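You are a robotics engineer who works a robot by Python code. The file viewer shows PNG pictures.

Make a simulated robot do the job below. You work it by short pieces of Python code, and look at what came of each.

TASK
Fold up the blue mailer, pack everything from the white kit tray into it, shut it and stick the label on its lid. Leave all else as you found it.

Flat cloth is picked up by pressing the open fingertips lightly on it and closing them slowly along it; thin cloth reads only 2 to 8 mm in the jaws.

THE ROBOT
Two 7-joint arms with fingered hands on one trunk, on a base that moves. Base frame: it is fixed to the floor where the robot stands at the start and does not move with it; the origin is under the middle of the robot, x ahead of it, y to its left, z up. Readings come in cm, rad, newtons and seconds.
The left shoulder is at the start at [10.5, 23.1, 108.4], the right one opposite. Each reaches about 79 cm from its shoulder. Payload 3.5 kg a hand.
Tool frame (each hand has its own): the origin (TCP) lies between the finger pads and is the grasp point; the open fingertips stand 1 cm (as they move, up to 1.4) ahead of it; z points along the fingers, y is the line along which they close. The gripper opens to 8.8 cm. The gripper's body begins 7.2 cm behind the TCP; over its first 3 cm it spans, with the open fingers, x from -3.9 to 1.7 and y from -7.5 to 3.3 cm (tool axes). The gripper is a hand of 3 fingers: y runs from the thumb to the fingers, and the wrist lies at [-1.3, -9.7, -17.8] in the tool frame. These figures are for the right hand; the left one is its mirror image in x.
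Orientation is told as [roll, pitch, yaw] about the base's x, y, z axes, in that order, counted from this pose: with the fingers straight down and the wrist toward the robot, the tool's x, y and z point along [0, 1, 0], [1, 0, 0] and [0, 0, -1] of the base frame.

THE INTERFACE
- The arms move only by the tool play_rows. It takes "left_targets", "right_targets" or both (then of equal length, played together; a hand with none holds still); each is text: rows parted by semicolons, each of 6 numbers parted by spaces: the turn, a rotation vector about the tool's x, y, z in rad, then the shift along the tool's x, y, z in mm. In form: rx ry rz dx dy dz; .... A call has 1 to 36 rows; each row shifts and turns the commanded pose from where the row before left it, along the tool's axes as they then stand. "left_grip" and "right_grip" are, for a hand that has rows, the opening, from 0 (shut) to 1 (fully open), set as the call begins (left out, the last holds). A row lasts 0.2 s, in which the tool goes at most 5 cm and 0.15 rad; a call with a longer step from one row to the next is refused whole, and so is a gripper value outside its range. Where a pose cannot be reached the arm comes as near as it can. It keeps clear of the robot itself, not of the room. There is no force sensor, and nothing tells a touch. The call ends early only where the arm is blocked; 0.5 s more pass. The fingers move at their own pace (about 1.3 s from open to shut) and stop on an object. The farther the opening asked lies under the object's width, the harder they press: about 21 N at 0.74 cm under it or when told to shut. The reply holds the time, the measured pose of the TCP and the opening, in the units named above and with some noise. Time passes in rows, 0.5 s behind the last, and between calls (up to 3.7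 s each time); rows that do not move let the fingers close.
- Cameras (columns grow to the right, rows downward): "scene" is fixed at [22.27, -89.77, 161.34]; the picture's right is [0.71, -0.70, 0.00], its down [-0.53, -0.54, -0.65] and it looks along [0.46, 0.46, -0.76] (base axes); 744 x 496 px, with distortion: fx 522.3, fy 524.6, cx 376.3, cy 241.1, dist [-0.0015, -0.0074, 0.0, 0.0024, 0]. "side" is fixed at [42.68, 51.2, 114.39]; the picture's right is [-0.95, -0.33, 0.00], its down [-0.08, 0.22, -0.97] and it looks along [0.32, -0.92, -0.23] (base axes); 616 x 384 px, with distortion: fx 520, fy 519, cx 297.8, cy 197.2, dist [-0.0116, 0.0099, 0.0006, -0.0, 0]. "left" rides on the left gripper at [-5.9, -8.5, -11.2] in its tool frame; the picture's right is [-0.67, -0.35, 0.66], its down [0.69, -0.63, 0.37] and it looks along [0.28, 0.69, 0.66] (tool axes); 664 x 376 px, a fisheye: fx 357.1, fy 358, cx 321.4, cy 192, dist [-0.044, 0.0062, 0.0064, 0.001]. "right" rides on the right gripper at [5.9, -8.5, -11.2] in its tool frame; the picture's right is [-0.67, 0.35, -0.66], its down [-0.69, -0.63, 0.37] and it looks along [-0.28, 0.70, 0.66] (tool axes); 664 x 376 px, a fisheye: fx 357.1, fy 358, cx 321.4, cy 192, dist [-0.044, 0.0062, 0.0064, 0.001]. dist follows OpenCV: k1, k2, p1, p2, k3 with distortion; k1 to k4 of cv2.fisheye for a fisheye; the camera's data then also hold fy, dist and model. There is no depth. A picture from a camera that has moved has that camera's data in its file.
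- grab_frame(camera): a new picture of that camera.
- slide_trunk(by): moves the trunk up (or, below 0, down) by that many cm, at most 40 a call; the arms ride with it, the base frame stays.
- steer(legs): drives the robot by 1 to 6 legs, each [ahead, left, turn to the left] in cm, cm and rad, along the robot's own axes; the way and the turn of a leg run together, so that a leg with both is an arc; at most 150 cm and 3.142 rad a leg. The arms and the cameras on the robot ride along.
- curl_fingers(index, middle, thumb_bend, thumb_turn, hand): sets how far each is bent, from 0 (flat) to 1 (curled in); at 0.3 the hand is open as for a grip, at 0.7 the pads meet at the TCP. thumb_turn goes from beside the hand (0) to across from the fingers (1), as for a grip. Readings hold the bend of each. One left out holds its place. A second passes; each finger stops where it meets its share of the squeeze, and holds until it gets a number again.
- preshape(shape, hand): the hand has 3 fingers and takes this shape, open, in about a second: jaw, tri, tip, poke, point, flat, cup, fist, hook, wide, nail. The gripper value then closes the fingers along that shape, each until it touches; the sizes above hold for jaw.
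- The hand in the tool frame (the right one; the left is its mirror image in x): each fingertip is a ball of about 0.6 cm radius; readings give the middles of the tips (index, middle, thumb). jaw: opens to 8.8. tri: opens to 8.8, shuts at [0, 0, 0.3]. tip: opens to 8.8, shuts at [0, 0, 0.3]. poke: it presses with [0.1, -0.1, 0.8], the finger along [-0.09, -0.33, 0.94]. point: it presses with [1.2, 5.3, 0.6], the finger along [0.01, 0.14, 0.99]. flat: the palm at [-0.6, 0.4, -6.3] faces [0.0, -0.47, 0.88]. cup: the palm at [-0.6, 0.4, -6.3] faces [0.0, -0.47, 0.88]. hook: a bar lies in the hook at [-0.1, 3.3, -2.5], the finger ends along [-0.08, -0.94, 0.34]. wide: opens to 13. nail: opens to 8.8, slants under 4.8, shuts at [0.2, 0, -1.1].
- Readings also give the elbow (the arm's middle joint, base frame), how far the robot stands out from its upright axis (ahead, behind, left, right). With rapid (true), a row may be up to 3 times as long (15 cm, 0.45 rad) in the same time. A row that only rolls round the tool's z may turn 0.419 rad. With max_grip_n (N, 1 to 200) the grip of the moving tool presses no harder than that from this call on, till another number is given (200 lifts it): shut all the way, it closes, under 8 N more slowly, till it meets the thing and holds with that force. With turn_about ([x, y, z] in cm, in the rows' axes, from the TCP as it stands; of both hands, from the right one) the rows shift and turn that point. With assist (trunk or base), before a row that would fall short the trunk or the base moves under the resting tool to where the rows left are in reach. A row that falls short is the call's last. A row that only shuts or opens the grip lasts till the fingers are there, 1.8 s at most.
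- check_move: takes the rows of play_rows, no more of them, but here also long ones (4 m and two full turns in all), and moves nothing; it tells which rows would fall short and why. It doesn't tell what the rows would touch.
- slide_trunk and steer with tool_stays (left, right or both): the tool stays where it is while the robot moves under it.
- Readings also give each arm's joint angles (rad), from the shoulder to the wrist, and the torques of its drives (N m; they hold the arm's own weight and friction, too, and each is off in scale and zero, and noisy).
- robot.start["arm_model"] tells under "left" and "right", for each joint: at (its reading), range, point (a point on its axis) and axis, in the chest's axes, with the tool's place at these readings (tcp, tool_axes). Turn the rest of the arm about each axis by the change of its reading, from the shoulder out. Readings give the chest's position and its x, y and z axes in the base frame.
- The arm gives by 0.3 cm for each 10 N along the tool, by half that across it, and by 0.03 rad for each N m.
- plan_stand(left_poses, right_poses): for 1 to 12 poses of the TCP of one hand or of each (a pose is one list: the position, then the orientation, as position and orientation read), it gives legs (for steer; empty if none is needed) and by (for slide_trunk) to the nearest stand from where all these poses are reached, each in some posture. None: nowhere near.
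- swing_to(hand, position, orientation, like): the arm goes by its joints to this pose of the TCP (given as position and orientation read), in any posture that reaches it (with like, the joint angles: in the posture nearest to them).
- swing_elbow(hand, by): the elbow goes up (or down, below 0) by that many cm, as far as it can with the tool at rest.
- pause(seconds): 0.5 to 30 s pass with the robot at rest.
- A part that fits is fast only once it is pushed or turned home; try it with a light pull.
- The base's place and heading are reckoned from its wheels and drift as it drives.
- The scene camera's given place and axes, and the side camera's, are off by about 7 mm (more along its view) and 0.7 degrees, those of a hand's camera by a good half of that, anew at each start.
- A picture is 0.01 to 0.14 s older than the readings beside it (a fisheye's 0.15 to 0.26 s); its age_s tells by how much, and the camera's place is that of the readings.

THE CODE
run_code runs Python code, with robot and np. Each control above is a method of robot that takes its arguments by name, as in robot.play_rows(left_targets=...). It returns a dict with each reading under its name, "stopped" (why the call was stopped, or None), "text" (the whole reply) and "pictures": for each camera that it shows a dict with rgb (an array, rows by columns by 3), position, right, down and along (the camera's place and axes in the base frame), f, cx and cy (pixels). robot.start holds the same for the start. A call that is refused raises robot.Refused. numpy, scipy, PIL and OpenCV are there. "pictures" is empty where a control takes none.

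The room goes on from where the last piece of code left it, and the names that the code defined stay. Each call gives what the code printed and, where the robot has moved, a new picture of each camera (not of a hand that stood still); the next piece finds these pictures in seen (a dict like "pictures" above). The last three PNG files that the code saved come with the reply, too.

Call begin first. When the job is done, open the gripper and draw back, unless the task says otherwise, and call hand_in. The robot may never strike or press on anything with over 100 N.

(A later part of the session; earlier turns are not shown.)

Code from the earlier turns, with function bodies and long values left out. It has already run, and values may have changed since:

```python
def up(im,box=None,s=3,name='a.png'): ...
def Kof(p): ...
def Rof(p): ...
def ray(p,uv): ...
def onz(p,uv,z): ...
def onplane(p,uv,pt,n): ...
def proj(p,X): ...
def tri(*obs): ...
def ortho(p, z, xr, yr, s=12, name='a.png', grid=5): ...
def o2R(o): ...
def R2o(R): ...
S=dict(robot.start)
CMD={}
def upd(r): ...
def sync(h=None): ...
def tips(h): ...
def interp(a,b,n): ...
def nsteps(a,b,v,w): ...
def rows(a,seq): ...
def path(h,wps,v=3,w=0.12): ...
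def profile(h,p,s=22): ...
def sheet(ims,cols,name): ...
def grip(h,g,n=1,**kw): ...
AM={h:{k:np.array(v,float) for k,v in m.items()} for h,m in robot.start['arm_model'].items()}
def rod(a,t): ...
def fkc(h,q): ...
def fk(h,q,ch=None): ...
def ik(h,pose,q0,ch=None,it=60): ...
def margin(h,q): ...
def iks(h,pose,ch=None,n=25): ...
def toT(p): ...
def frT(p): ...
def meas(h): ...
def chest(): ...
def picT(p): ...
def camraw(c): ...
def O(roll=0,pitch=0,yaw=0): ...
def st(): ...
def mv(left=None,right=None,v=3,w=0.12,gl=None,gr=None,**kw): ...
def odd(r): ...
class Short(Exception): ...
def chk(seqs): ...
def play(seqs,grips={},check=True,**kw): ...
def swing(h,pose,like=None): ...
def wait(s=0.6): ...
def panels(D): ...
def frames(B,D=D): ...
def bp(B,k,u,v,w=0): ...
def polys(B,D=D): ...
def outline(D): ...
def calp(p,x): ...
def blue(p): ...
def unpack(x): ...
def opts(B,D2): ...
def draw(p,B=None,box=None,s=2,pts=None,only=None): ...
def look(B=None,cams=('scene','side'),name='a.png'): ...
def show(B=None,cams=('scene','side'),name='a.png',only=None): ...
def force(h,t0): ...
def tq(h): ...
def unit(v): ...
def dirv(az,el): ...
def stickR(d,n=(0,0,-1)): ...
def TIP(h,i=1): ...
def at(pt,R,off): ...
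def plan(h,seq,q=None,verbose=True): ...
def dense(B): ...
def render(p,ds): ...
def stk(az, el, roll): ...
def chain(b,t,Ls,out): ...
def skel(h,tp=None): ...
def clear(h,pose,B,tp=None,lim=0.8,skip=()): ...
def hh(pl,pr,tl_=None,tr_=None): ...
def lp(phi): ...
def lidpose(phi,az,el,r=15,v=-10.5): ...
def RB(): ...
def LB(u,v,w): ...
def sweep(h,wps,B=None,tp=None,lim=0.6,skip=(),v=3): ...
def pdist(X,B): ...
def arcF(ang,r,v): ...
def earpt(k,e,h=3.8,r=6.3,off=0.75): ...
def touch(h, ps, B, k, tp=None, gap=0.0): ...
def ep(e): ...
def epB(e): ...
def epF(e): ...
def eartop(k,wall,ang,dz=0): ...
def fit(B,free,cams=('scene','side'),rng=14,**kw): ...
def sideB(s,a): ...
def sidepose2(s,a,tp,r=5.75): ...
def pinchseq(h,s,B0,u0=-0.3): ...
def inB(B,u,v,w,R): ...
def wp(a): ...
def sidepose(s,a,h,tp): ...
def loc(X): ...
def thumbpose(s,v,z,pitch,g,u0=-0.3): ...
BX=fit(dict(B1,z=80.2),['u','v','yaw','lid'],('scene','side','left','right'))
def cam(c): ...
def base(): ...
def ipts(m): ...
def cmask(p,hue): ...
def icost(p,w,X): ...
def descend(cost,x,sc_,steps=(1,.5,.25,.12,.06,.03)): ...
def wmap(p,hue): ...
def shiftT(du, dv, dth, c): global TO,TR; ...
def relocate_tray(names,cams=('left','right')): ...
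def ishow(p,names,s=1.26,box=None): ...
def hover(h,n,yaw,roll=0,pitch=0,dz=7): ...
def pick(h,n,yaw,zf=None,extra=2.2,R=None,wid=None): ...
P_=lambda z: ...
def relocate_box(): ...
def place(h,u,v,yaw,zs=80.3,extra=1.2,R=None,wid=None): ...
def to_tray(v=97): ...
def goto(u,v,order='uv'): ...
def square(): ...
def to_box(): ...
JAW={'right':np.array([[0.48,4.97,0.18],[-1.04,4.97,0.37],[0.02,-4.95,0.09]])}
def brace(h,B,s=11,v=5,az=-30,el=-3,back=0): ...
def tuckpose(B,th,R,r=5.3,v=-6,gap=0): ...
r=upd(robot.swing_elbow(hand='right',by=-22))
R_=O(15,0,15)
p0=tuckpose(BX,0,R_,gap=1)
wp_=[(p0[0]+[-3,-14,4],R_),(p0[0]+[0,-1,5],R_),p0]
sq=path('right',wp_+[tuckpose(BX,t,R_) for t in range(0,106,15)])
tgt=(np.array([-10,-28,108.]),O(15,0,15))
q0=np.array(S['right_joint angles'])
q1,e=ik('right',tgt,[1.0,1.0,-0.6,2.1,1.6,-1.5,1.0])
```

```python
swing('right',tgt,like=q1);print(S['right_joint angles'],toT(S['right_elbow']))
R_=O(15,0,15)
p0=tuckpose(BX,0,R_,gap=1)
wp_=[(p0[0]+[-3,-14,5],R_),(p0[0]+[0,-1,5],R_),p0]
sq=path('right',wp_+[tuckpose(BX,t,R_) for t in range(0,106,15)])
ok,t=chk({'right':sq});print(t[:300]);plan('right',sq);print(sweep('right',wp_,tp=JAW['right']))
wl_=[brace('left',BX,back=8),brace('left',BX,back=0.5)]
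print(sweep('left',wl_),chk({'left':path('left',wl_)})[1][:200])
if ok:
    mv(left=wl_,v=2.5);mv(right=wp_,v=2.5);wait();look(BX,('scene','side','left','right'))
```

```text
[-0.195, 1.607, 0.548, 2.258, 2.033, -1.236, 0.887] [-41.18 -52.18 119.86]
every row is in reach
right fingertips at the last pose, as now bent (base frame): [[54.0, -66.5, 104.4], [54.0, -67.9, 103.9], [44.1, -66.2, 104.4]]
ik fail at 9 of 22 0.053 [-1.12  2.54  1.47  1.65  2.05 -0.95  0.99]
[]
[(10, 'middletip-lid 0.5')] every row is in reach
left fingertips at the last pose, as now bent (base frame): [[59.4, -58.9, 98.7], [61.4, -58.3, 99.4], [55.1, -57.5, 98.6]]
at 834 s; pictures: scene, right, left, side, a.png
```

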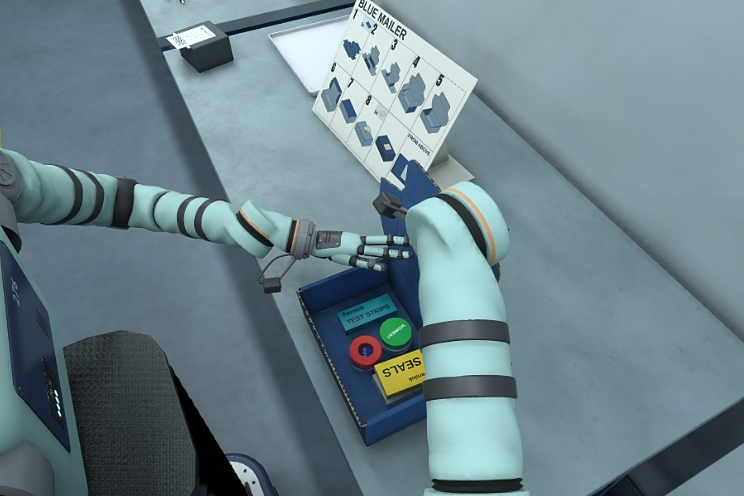

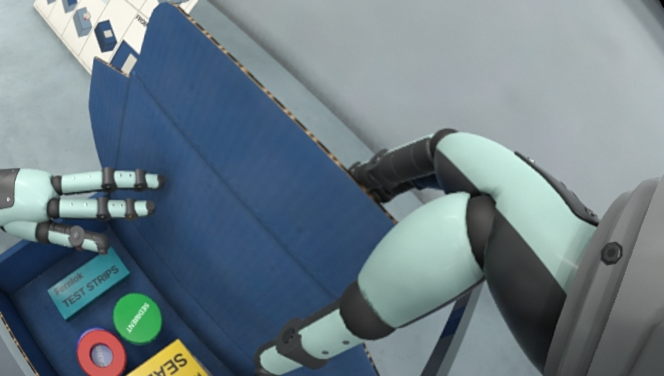

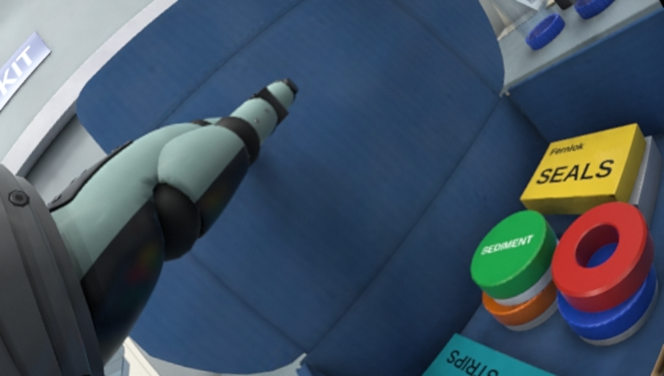

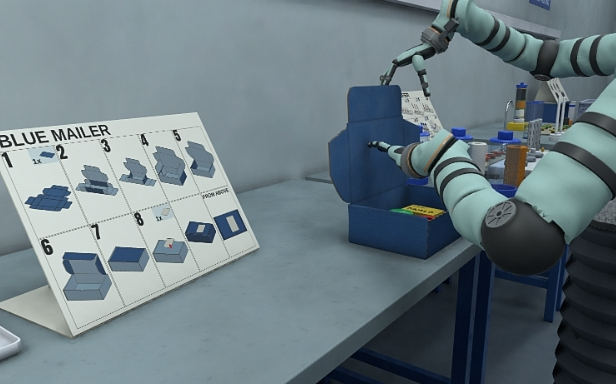

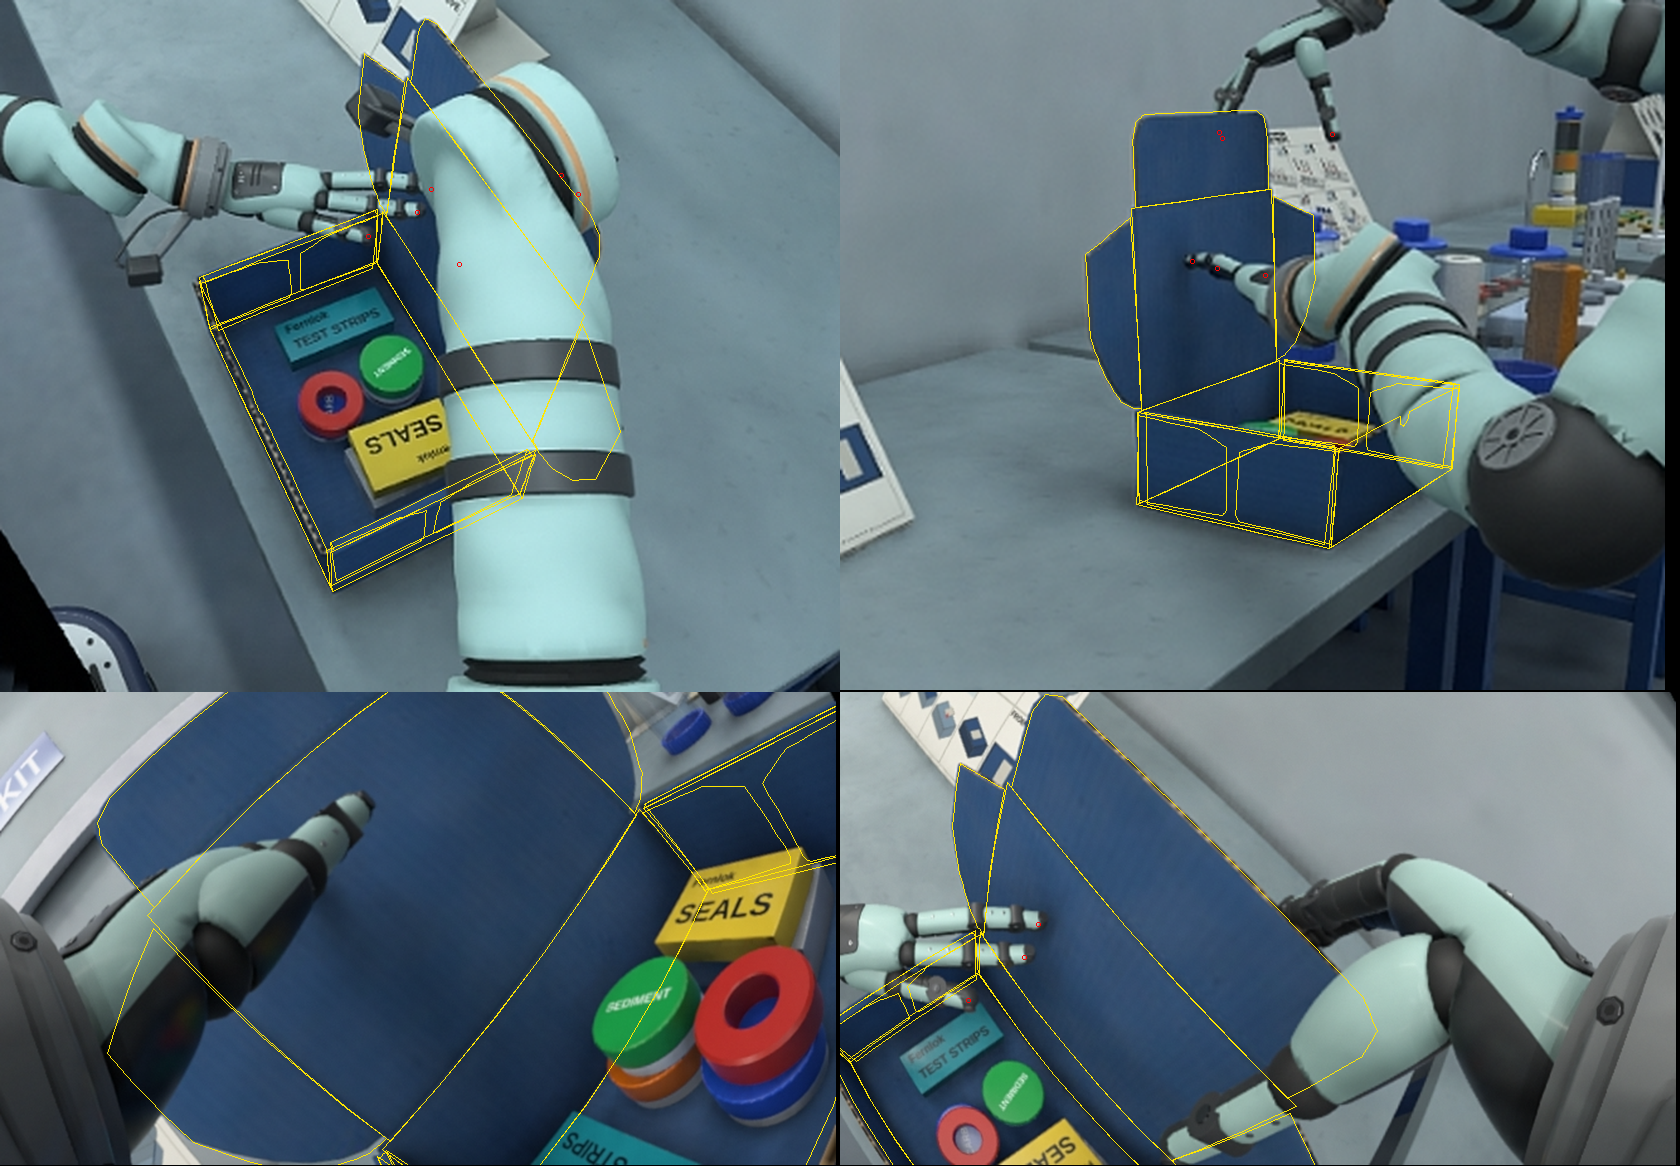

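```python
mv(left=brace('left',BX,back=0.0),v=0.5)
tp_=lambda t:touch('right',tuckpose(BX,t,R_),dict(BX,T=t),'T')
t0=tq('right');t1=tq('left')
mv(right=[tp_(t) for t in range(0,51,10)],v=0.8);wait()
print(force('right',t0),force('left',t1))
look(dict(BX,T=50),('scene','side','left','right'))
```

```text
[-1.18 -1.69  3.59] [-0.78  0.76 -0.94]
at 842 s; pictures: scene, right, left, side, a.png
```

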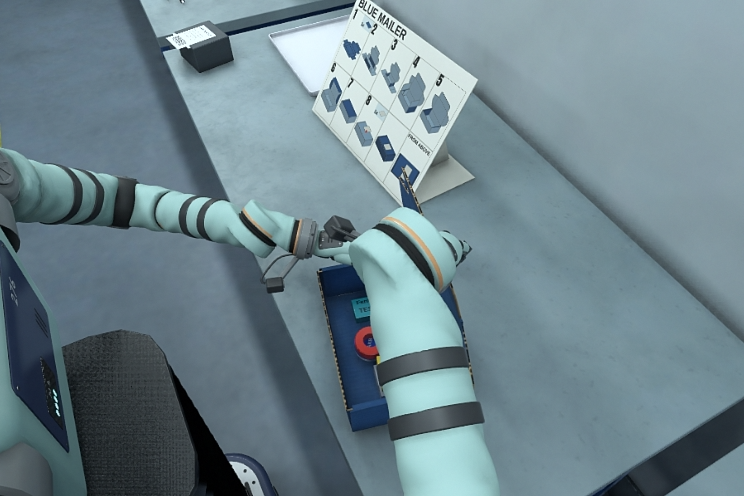

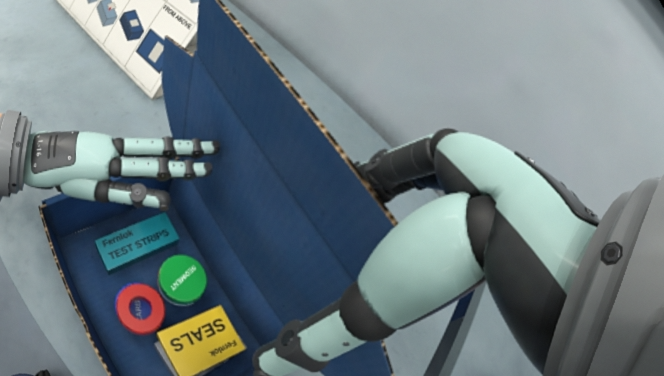

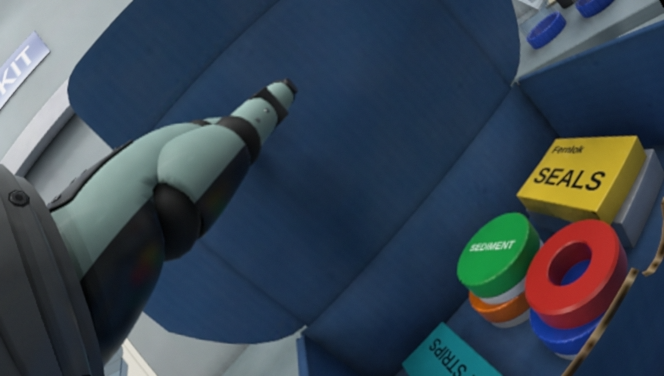

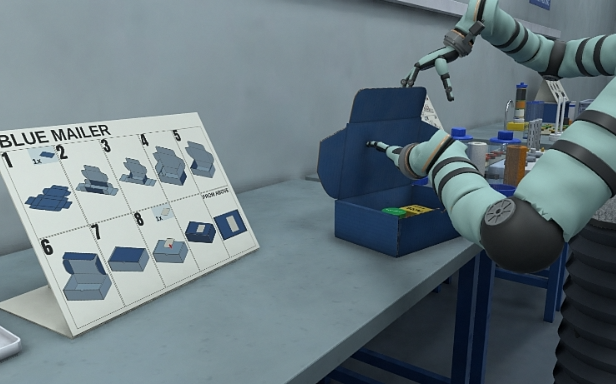

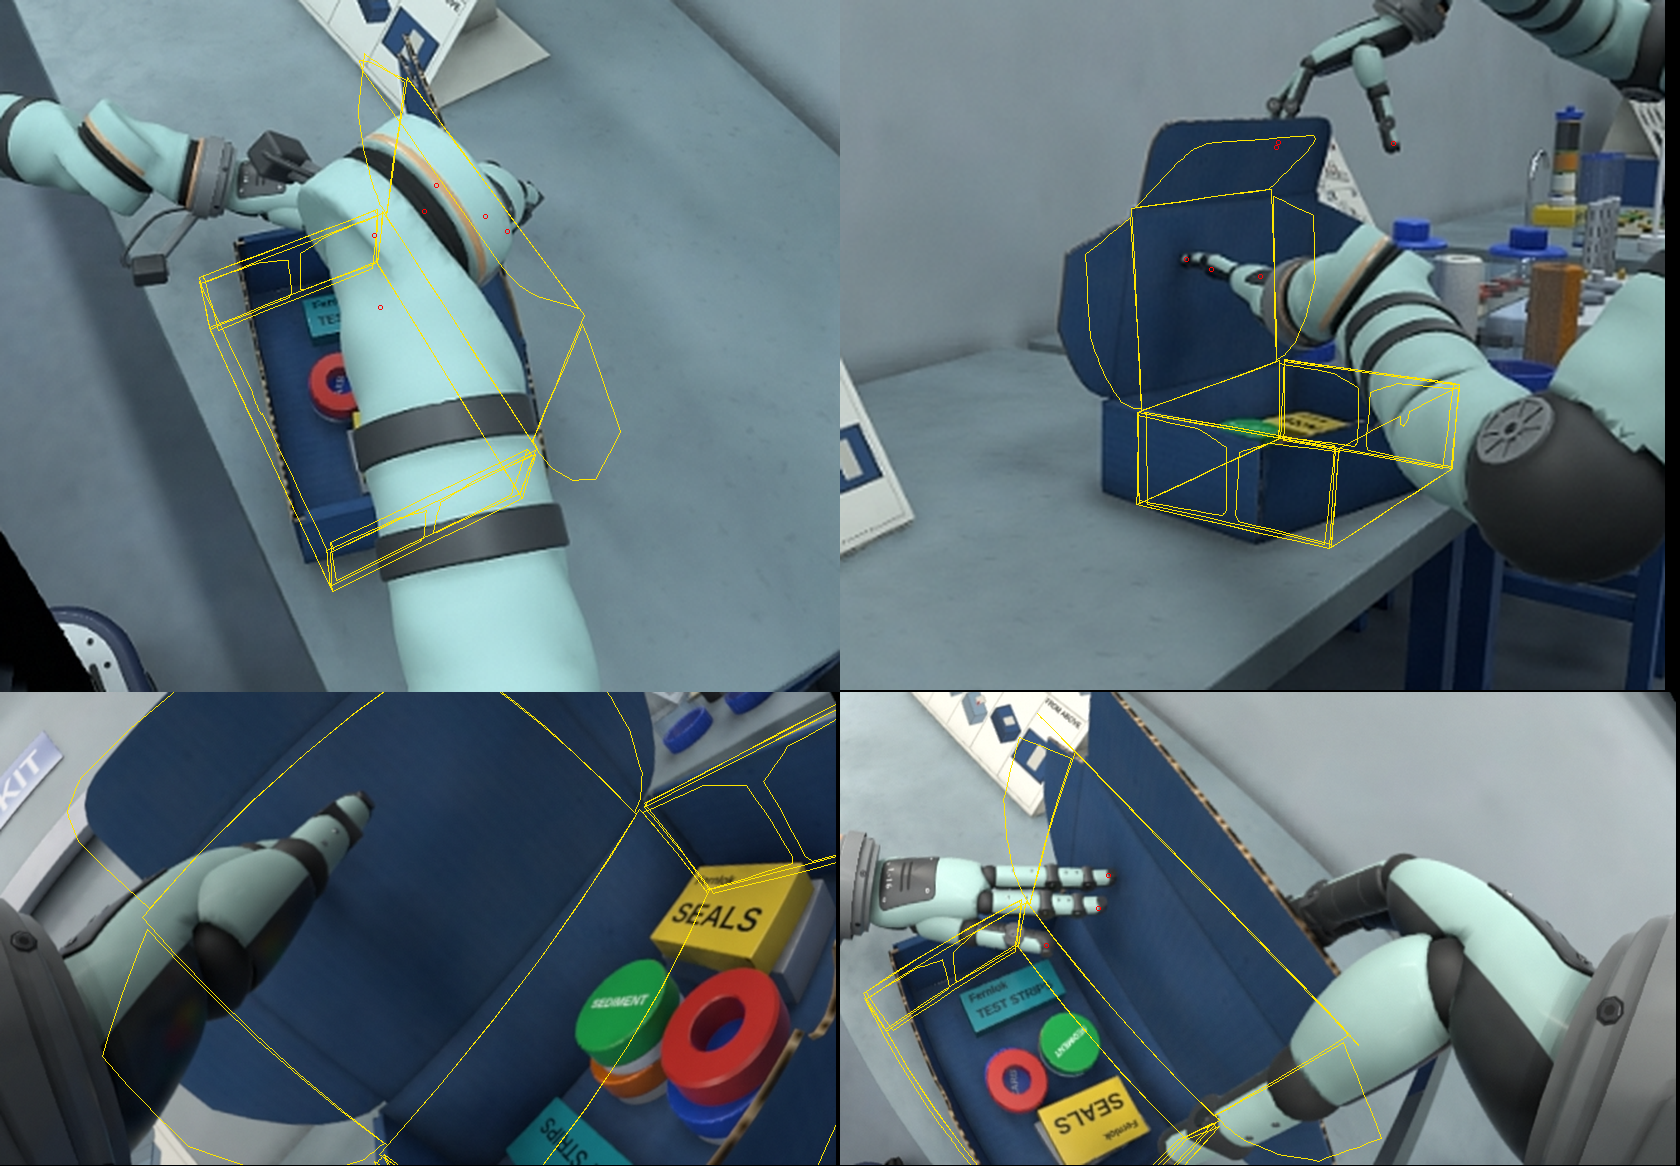

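```python
pr=CMD['right'];pl=CMD['left']
mv(right=[(pr[0]+[1.5,-0.5,1],pr[1]),(pr[0]+[2,-1,8],pr[1])],v=1.5)
mv(left=[(pl[0]+[-8,5,0],pl[1]),((-10,24,103),O(0,10,-50))],right=[((-6,-20,112),O(10,0,25)),((-10,-21,104),O(0,10,50))],v=2.5)
upd(robot.preshape(shape='jaw',hand='left'));sync();wait()
look(None,('scene','side','left','right'))
b=dict(BX,u=1.2,v=4,yaw=-18,lid=4,T=12)
b=fit(b,['u','v','yaw','lid','T'],('scene','side','left','right'));b=fit(b,['u','v','yaw','B','lid','T','wL','wR'],('scene','side','left','right'));print(b)
show(b,('scene','side','left','right'))
```

```text
{'u': 1.07, 'v': 3.5, 'yaw': -13.76, 'lid': -4.0, 'T': 12.96}
{'u': 1.19, 'v': 3.44, 'yaw': -13.88, 'B': 87.48, 'lid': -3.52, 'T': 12.48, 'wL': 6.48, 'wR': 15.0}
{'u': 1.19, 'v': 3.44, 'z': 80.2, 'yaw': -13.88, 'F': 89, 'B': 87.48, 'lid': -3.52, 'wR': 15.0, 'eBR': 90, 'eFR': 90, 'eBL': 90, 'eFL': 90, 'sL': 90, 'tL': 90, 'iL': 90, 'sR': 90, 'tR': 90, 'iR': 90, 'wL': 6.48, 'T': 12.48}
at 848 s; pictures: scene, right, left, side, a.png
```

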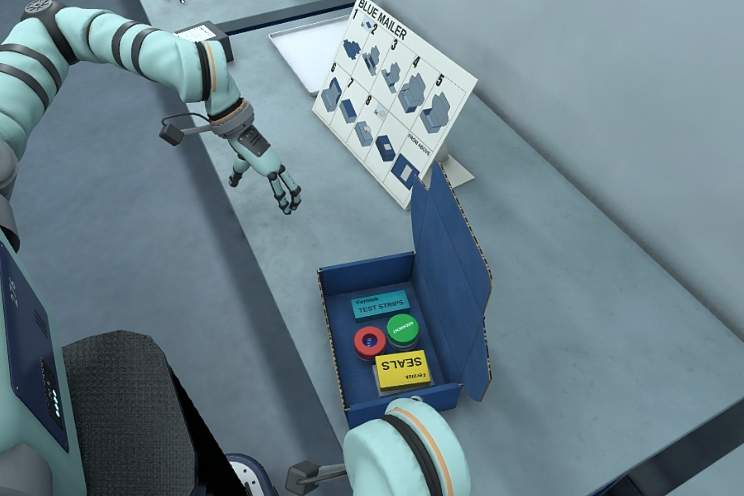

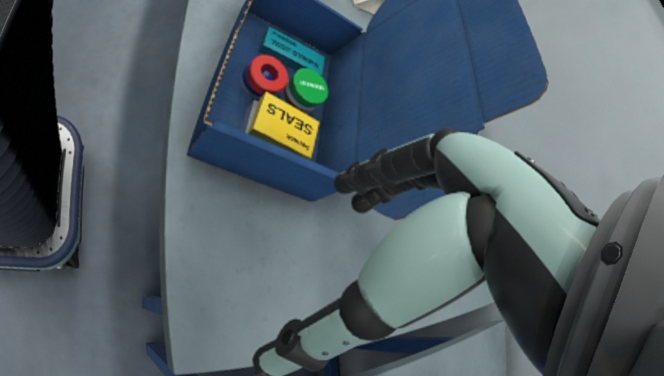

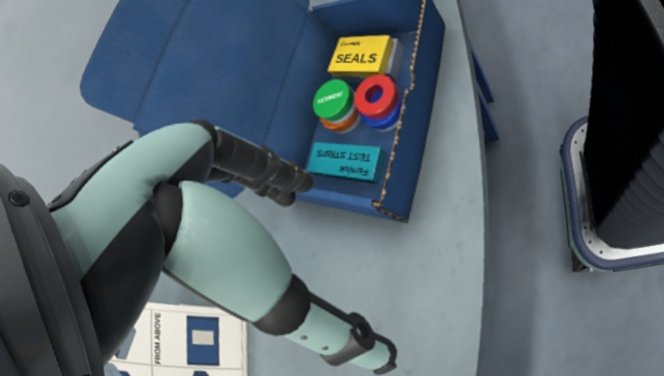

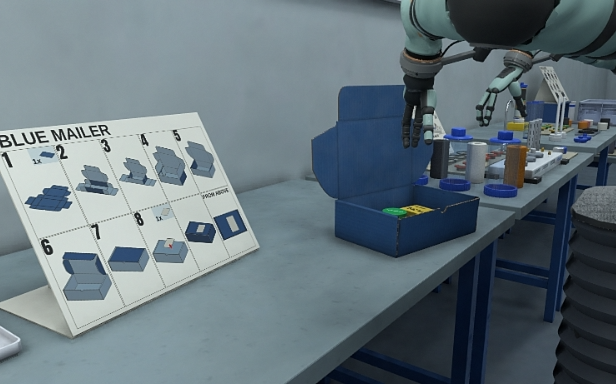

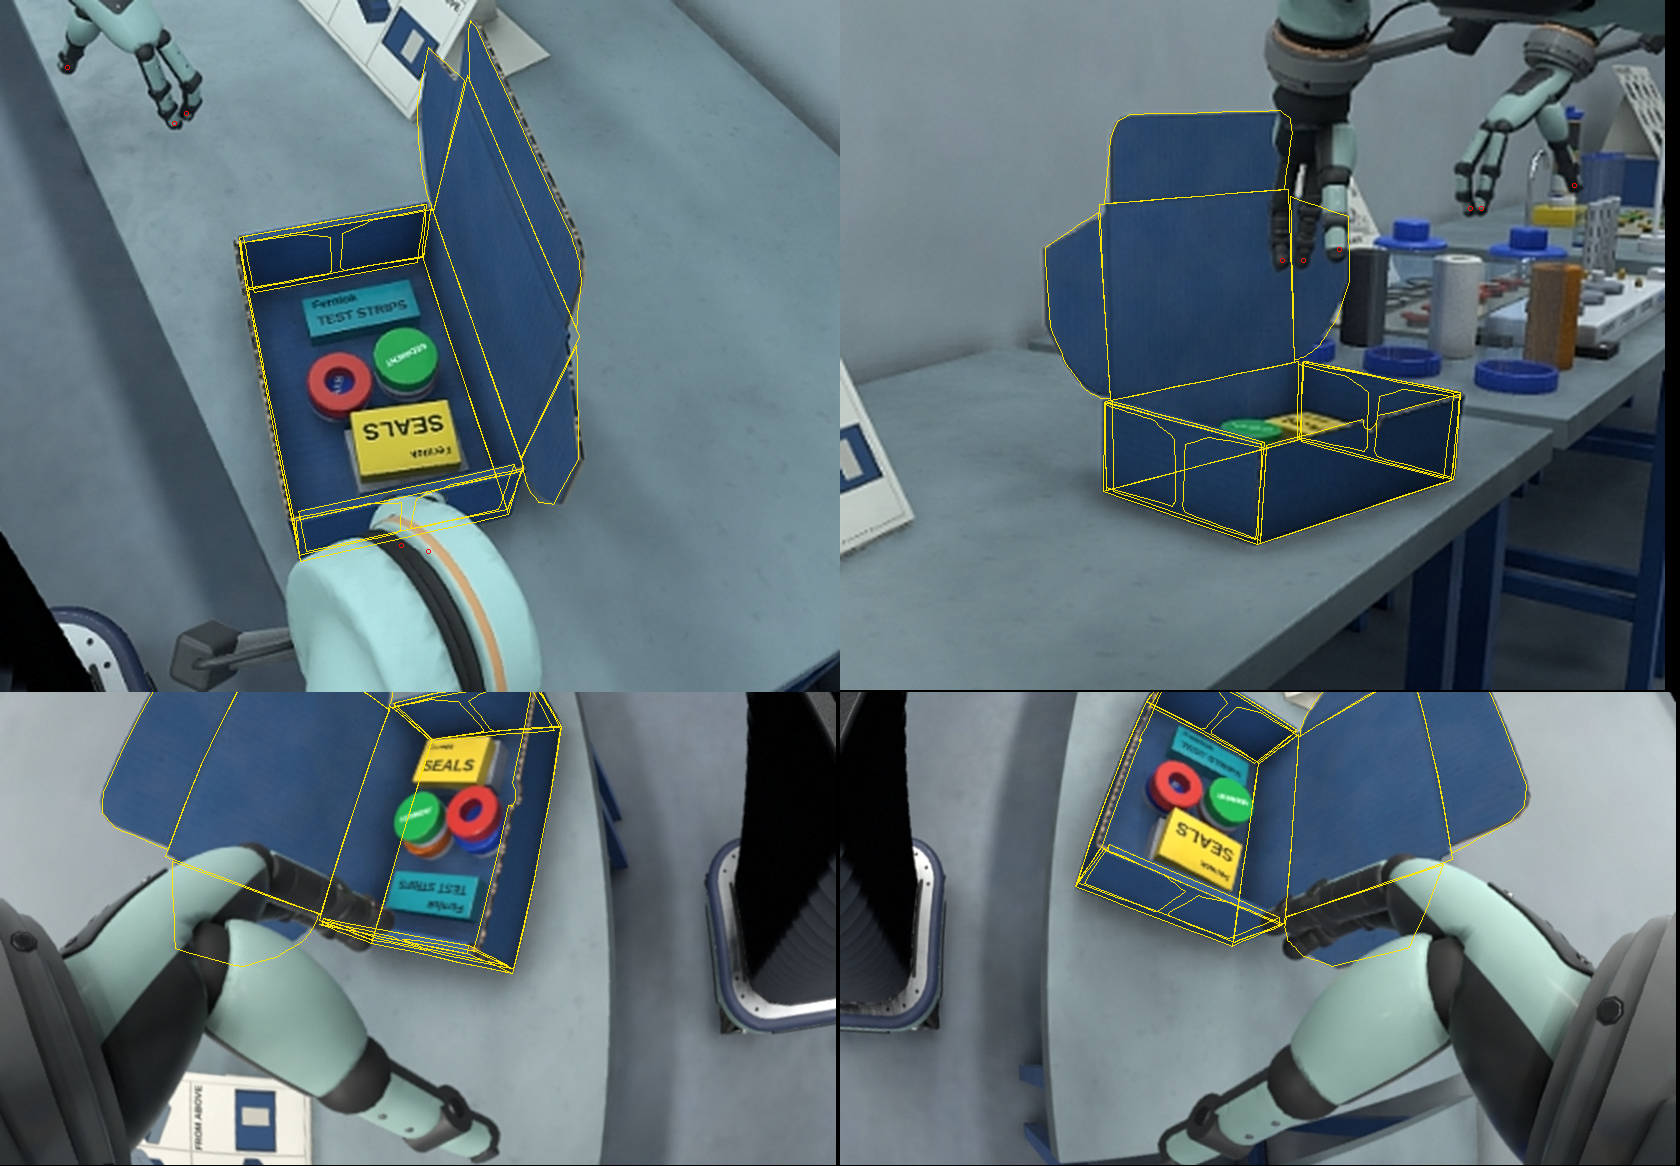

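```python
BX=b
def wallp(B,h,w=6.0,u=-1.5,yaw=90):
    s=1 if h=='left' else -1
    return inB(B,u,s*12.7,w,O(0,0,-s*yaw))
def jawtips(h,g):
    y=0.62+4.35*g;t=np.array([[0.5,y,0.3],[-0.95,y,0.32],[0,-y-0.05,0.3]]);return t*([1,1,1] if h=='right' else [-1,1,1])
for h in AM: print(clear(h,wallp(BX,h),BX,jawtips(h,.3),lim=1.5))
B1=dict(BX,u=0.5,v=2.3,yaw=0)
sq={h:path(h,[wallp(BX,h,13),wallp(BX,h),wallp(B1,h)]) for h in AM};print(chk(sq)[1][:400])
mv(left=wallp(BX,'left',13),right=wallp(BX,'right',13),gl=.3,gr=.3,v=2.5)
mv(left=wallp(BX,'left',8.8),right=wallp(BX,'right',8.8),v=1.5);wait()
look(BX,('scene','side','left','right'))
```

```text
indextip-iL 0.9, middletip-iL 0.9, thumbtip-sL 0.9, thumb-sL 1.1, indextip-eFL 1.1, middletip-eFL 1.1, index-iL 1.2
middletip-iR 0.9, indextip-iR 0.9, thumbtip-sR 0.9, thumb-sR 1.1, indextip-eFR 1.1, middletip-eFR 1.1, index-iR 1.2
every row is in reach
left fingertips at the last pose, as now bent (base frame): [[53.2, -52.2, 85.8], [54.5, -53.0, 85.7], [57.0, -43.2, 86.0]]
right fingertips at the last pose, as now bent (base frame): [[48.0, -67.3, 86.0], [49.5, -67.7, 85.9], [45.1, -76.9, 86.1]]
at 852 s; pictures: scene, right, left, side, a.png
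```

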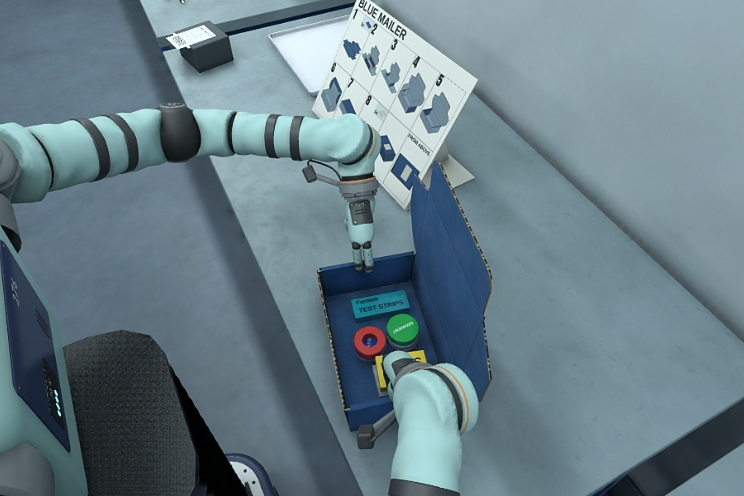

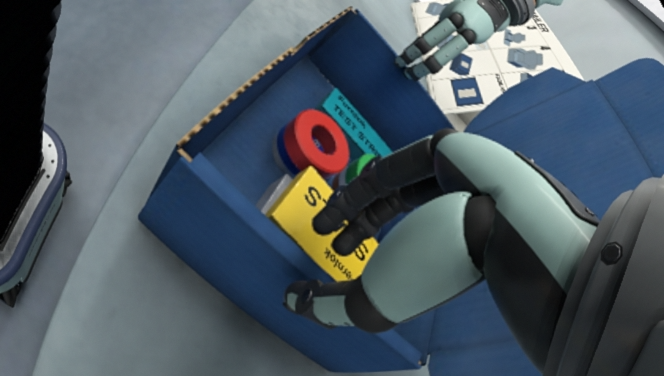

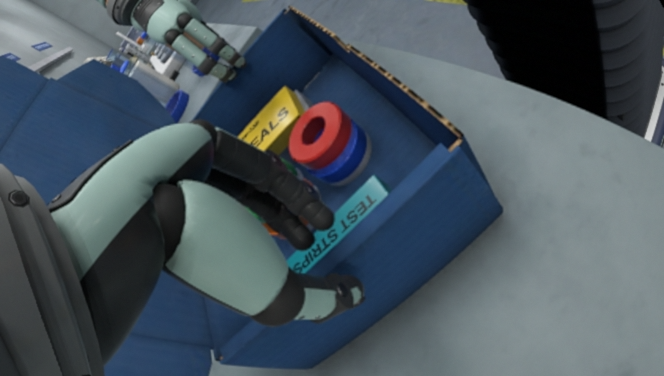

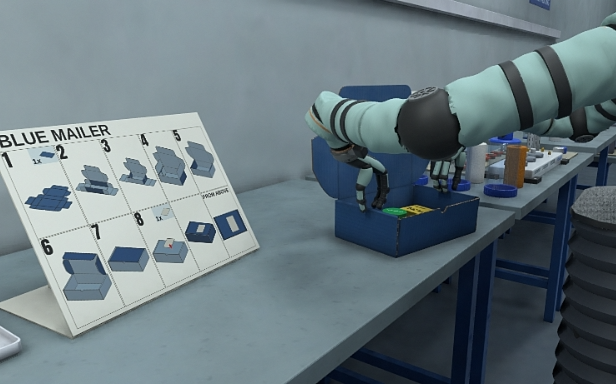

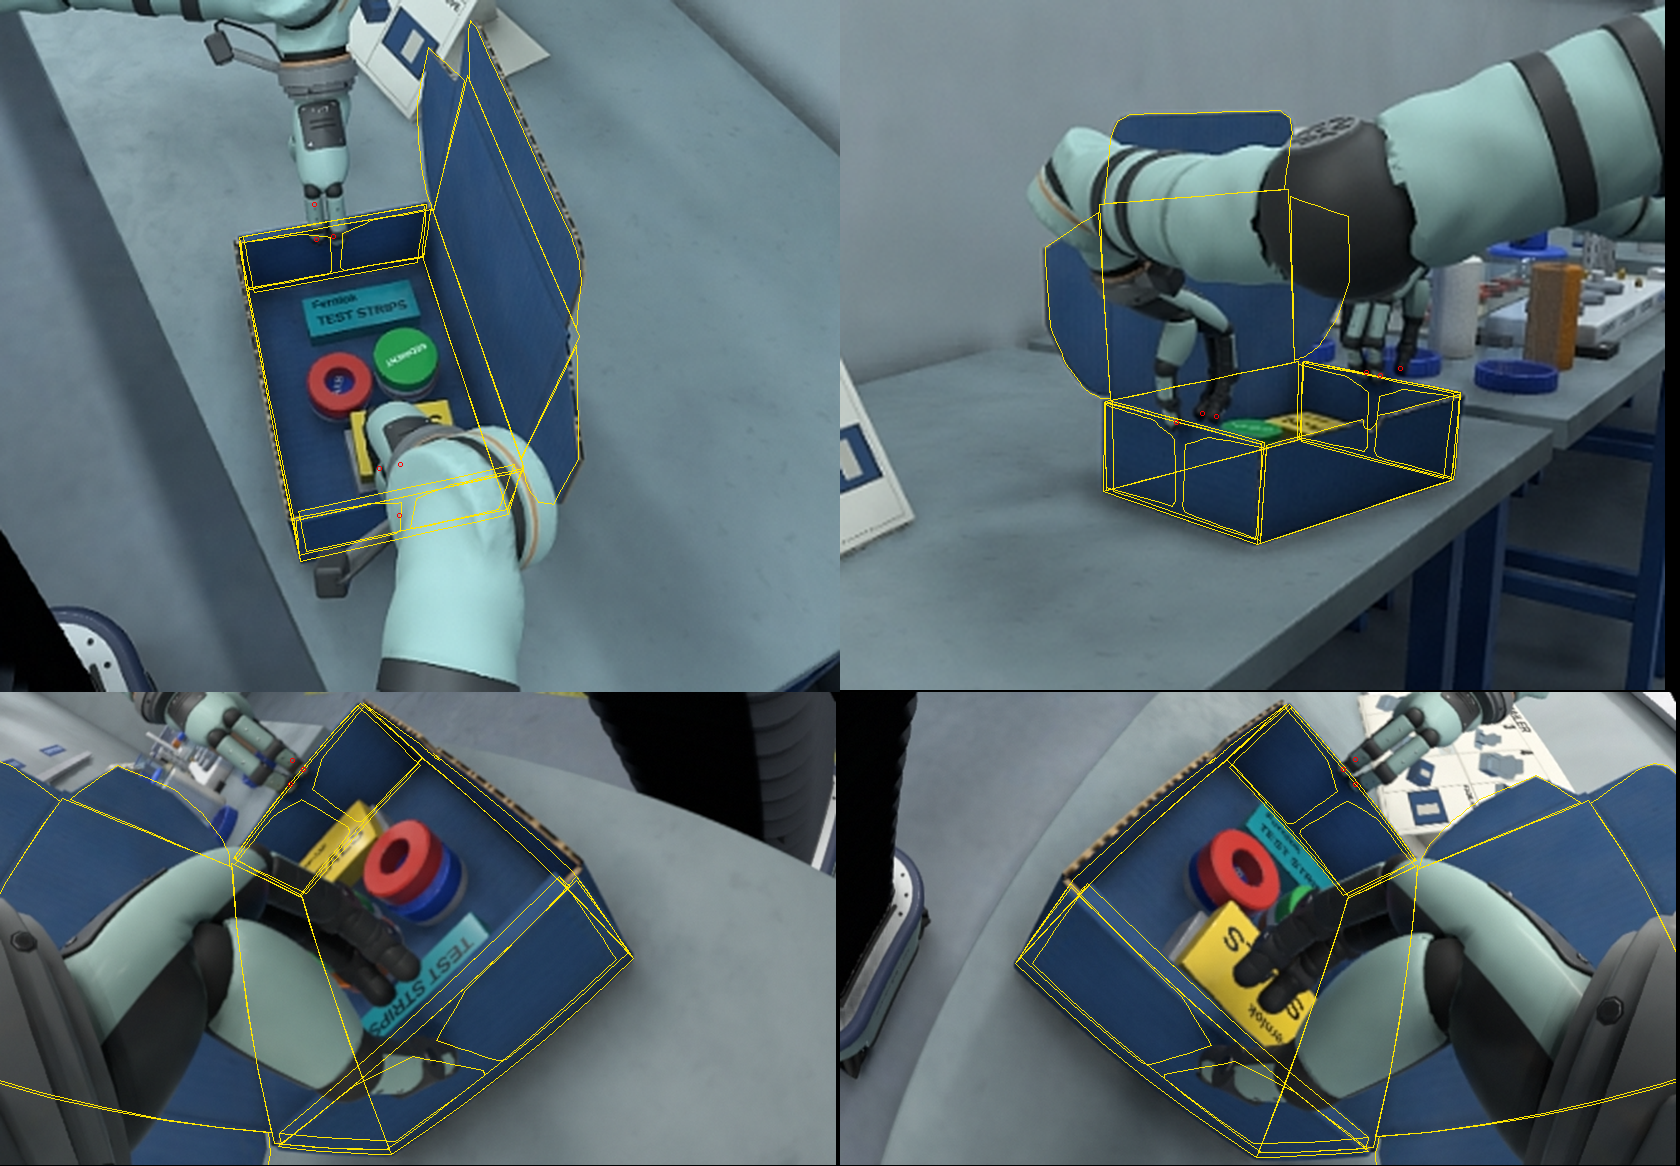

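```python
mv(left=wallp(BX,'left',6.3),right=wallp(BX,'right',6.3),v=1)
play({h:[CMD[h]] for h in AM},{'left':0,'right':0},max_grip_n=8);wait(0.5);print(S['left_gripper_width'],S['right_gripper_width'])
Bs=[dict(BX,**{k:BX[k]+(B1[k]-BX[k])*f for k in('u','v','yaw')}) for f in np.linspace(0,1,13)[1:]]
play({h:[wallp(b_,h,6.3) for b_ in Bs] for h in AM});wait(0.5)
play({h:[CMD[h]] for h in AM},{'left':.3,'right':.3},max_grip_n=200);wait(0.5)
BX=B1
mv(left=wallp(BX,'left',13),right=wallp(BX,'right',13),v=1.5)
HL=((-10,24,103),O(0,10,-50));HR=((-10,-20,103),O(0,10,50))
mv(left=HL,right=HR,v=2.5);wait()
look(None,('scene','side','left','right'))
C4=('scene','side','left','right')
BX=fit(BX,['u','v','yaw','lid','T','wL','wR'],C4);show(BX,C4);print(S['right_joint angles'])
```

```text
0.7 0.47
{'u': 0.5, 'v': 2.3, 'yaw': -0.5, 'lid': -3.52, 'T': 10.48, 'wL': 4.96, 'wR': 13.48}
[0.773, 1.421, -0.492, 2.293, 1.957, -1.494, 0.634]
at 865 s; pictures: scene, right, left, side, a.png
```

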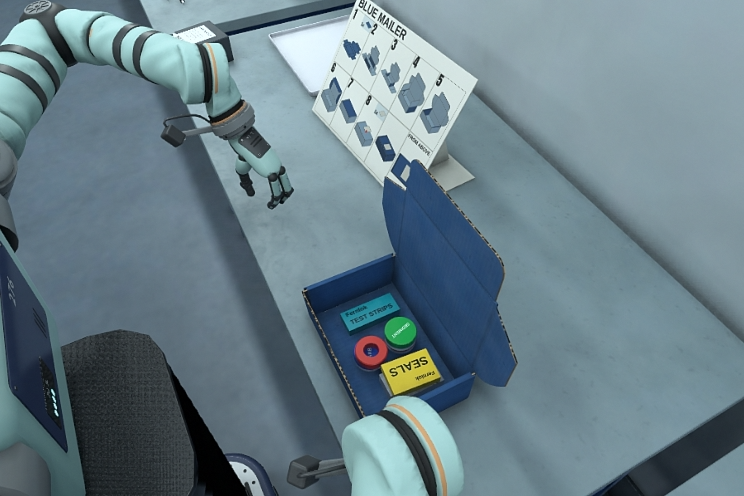

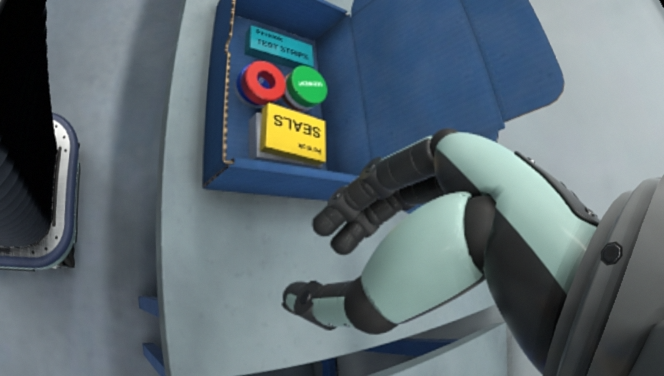

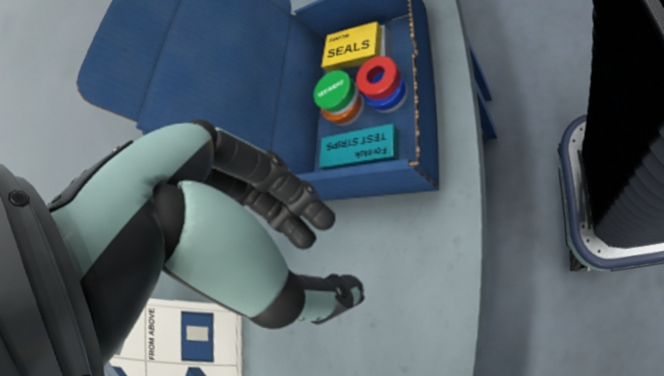

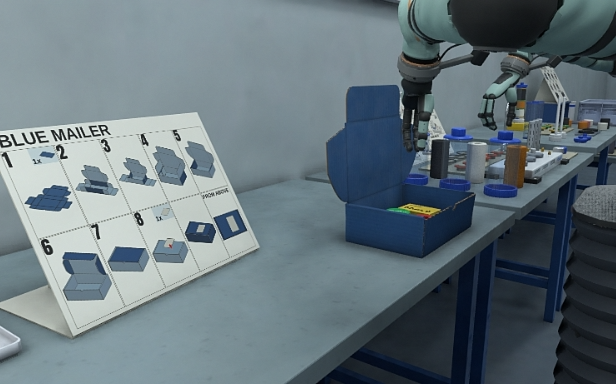

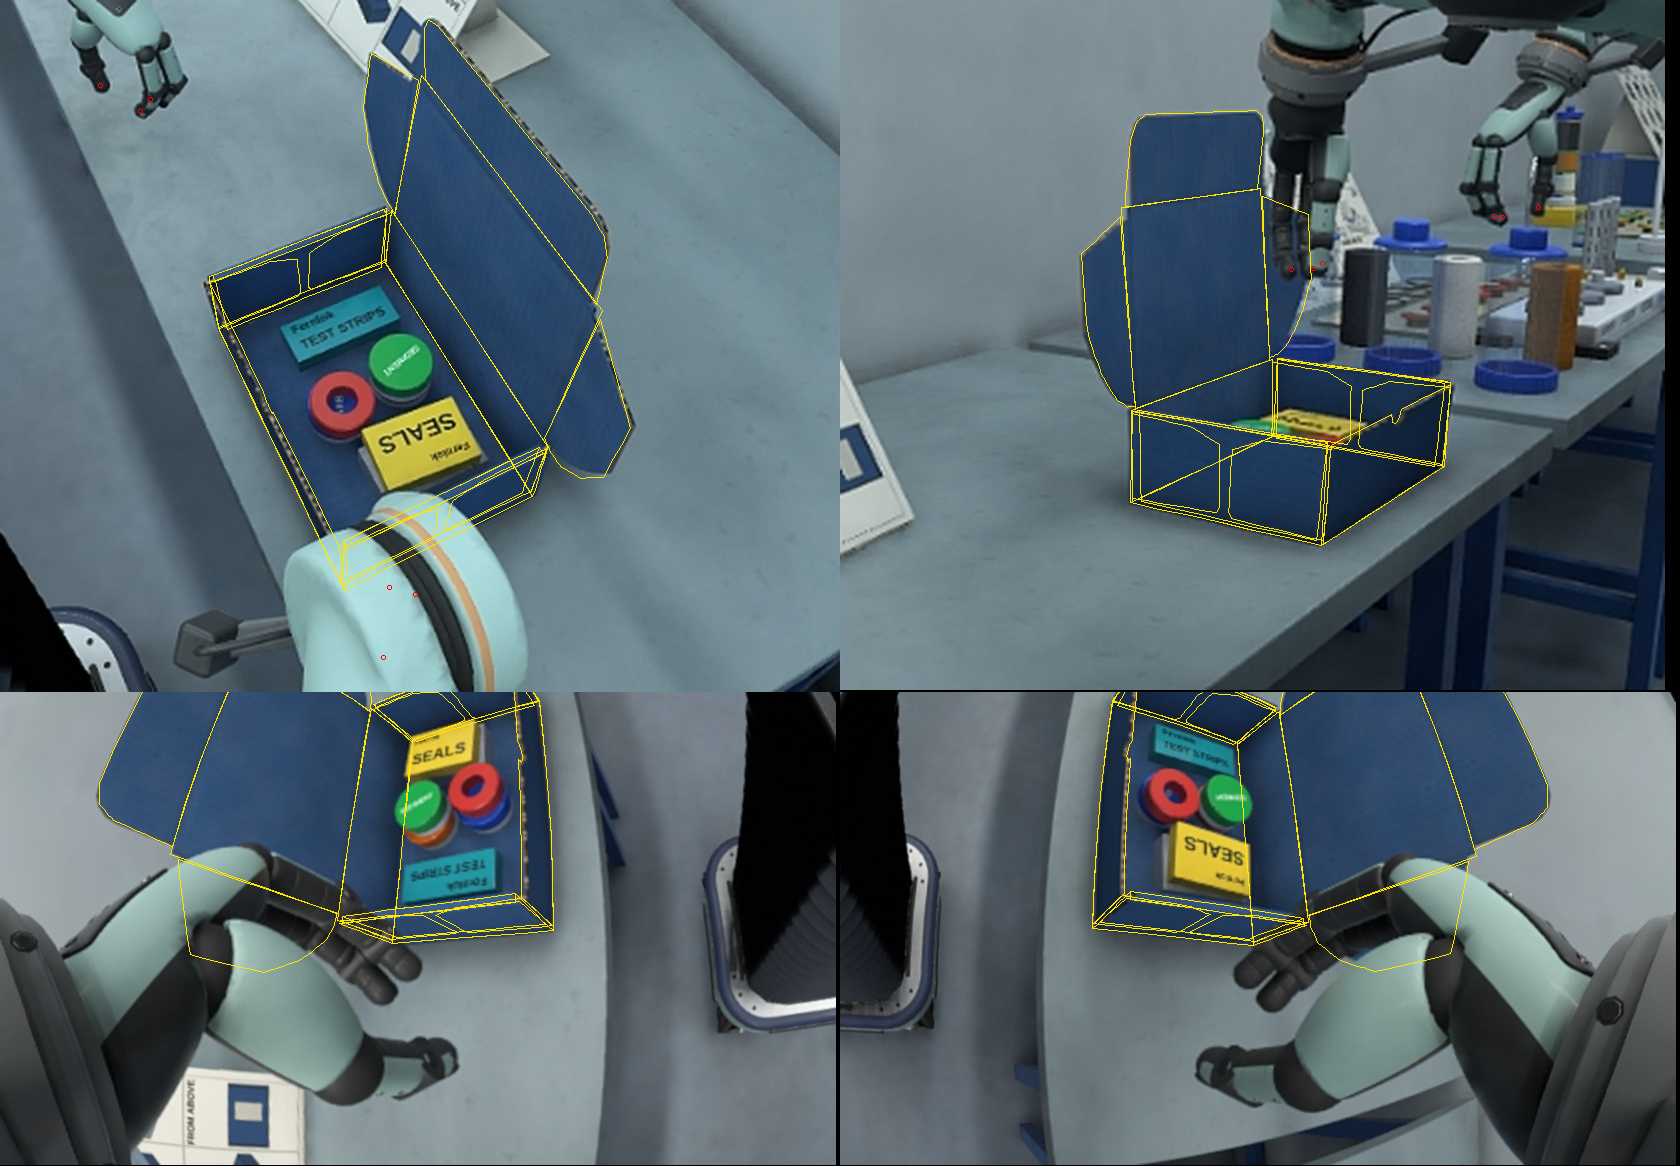

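```python
def Rzy(z,y):
    z=unit(z);y=np.array(y,float);y=unit(y-(y@z)*z);return np.c_[np.cross(y,z),y,z]
def tuckpinch(B,th,lag=0,r=5.7,v=-2,gam=25,out=0):
    Rt,_=frames(dict(B,T=th-lag))['T'];g=np.radians(gam)
    R=Rzy(-Rt[:,0]*np.cos(g)+Rt[:,1]*np.sin(g),-Rt[:,2])
    return at(bp(dict(B,T=th),'T',32.6+r+out,v,0),R,[0,0,0.3])
T0=BX['T'];lagf=lambda t:max(0,(t-60)*0.3)
ths=list(np.arange(T0,100,6))+[102]
wp_=[(np.array([-3,-14,113.]),O(20,0,15)),tuckpinch(BX,T0,out=5),tuckpinch(BX,T0)]
sq=path('right',wp_+[tuckpinch(BX,t,lagf(t)) for t in ths]+[tuckpinch(BX,75,lagf(75)),tuckpinch(BX,75,lagf(75),out=4)])
print(chk({'right':sq})[1][:400]);plan('right',sq)
print(sweep('right',wp_,tp=jawtips('right',.4),lim=.8))
for t in(T0,50,80,102): print(t,tuckpinch(BX,t,lagf(t))[0].round(1),clear('right',tuckpinch(BX,t,lagf(t)),dict(BX,T=t),jawtips('right',0.03),lim=3,skip=('T',)),hh(CMD['left'],tuckpinch(BX,t,lagf(t))))
```

```text
every row is in reach
right fingertips at the last pose, as now bent (base frame): [[53.9, -62.8, 109.5], [53.9, -64.2, 109.2], [52.3, -62.7, 105.9]]
right ok margin 0.26 lowest elbow/wrist 95.9 [ 0.78  0.72 -1.    2.19 -0.4  -1.27  2.01]
[]
10.48 [ 10.5   0.1 110.2]  ('index', 'cam', np.float64(22.4))
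50 [  6.9   0.1 108.6]  ('index', 'cam', np.float64(16.7))
80 [  5.3   0.1 105.9]  ('index', 'cam', np.float64(16.7))
102 [  5.1   0.1 103.7]  ('index', 'cam', np.float64(18.5))
at 865 s; pictures: scene, side
```

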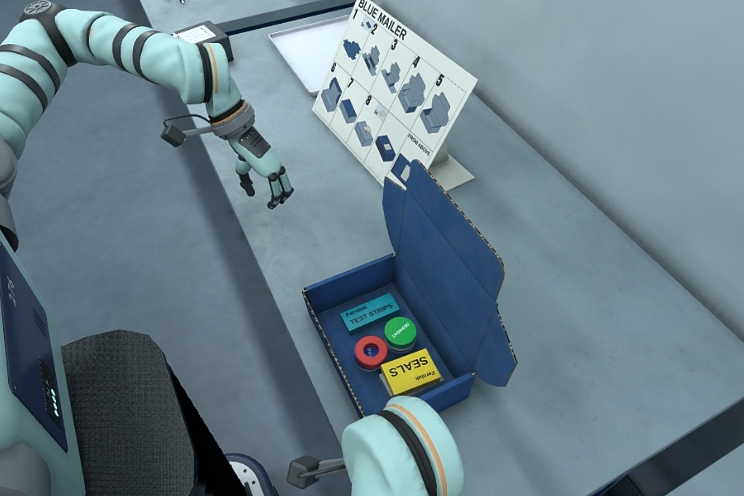

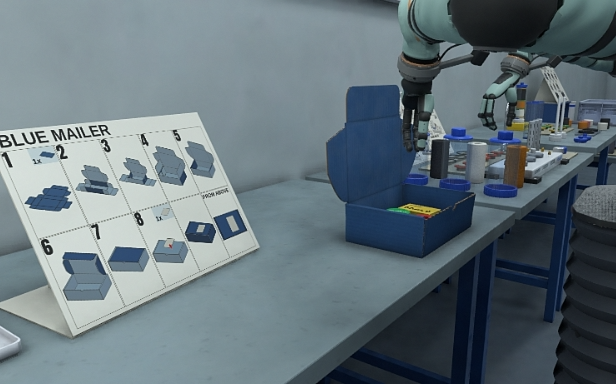

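```python
mv(right=wp_[:2],gr=.4,v=2.5);mv(right=wp_[2],v=1)
play({'right':[CMD['right']]},{'right':0},max_grip_n=9);wait(0.5);print(S['right_gripper_width'],TIP('right',0),TIP('right',1),TIP('right',2))
t0=tq('right')
mv(right=[tuckpinch(BX,t,lagf(t)) for t in ths[1:] if t<53],v=0.8);wait()
print(force('right',t0),S['right_gripper_width'])
look(dict(BX,T=52.5),C4)
```

```text
0.0 [0.36 0.42 0.42] [-0.94  0.55  0.18] [ 0.08 -0.65  0.25]
[ 2.82 -0.96  9.76] 0.0
at 876 s; pictures: scene, right, side, a.png
```

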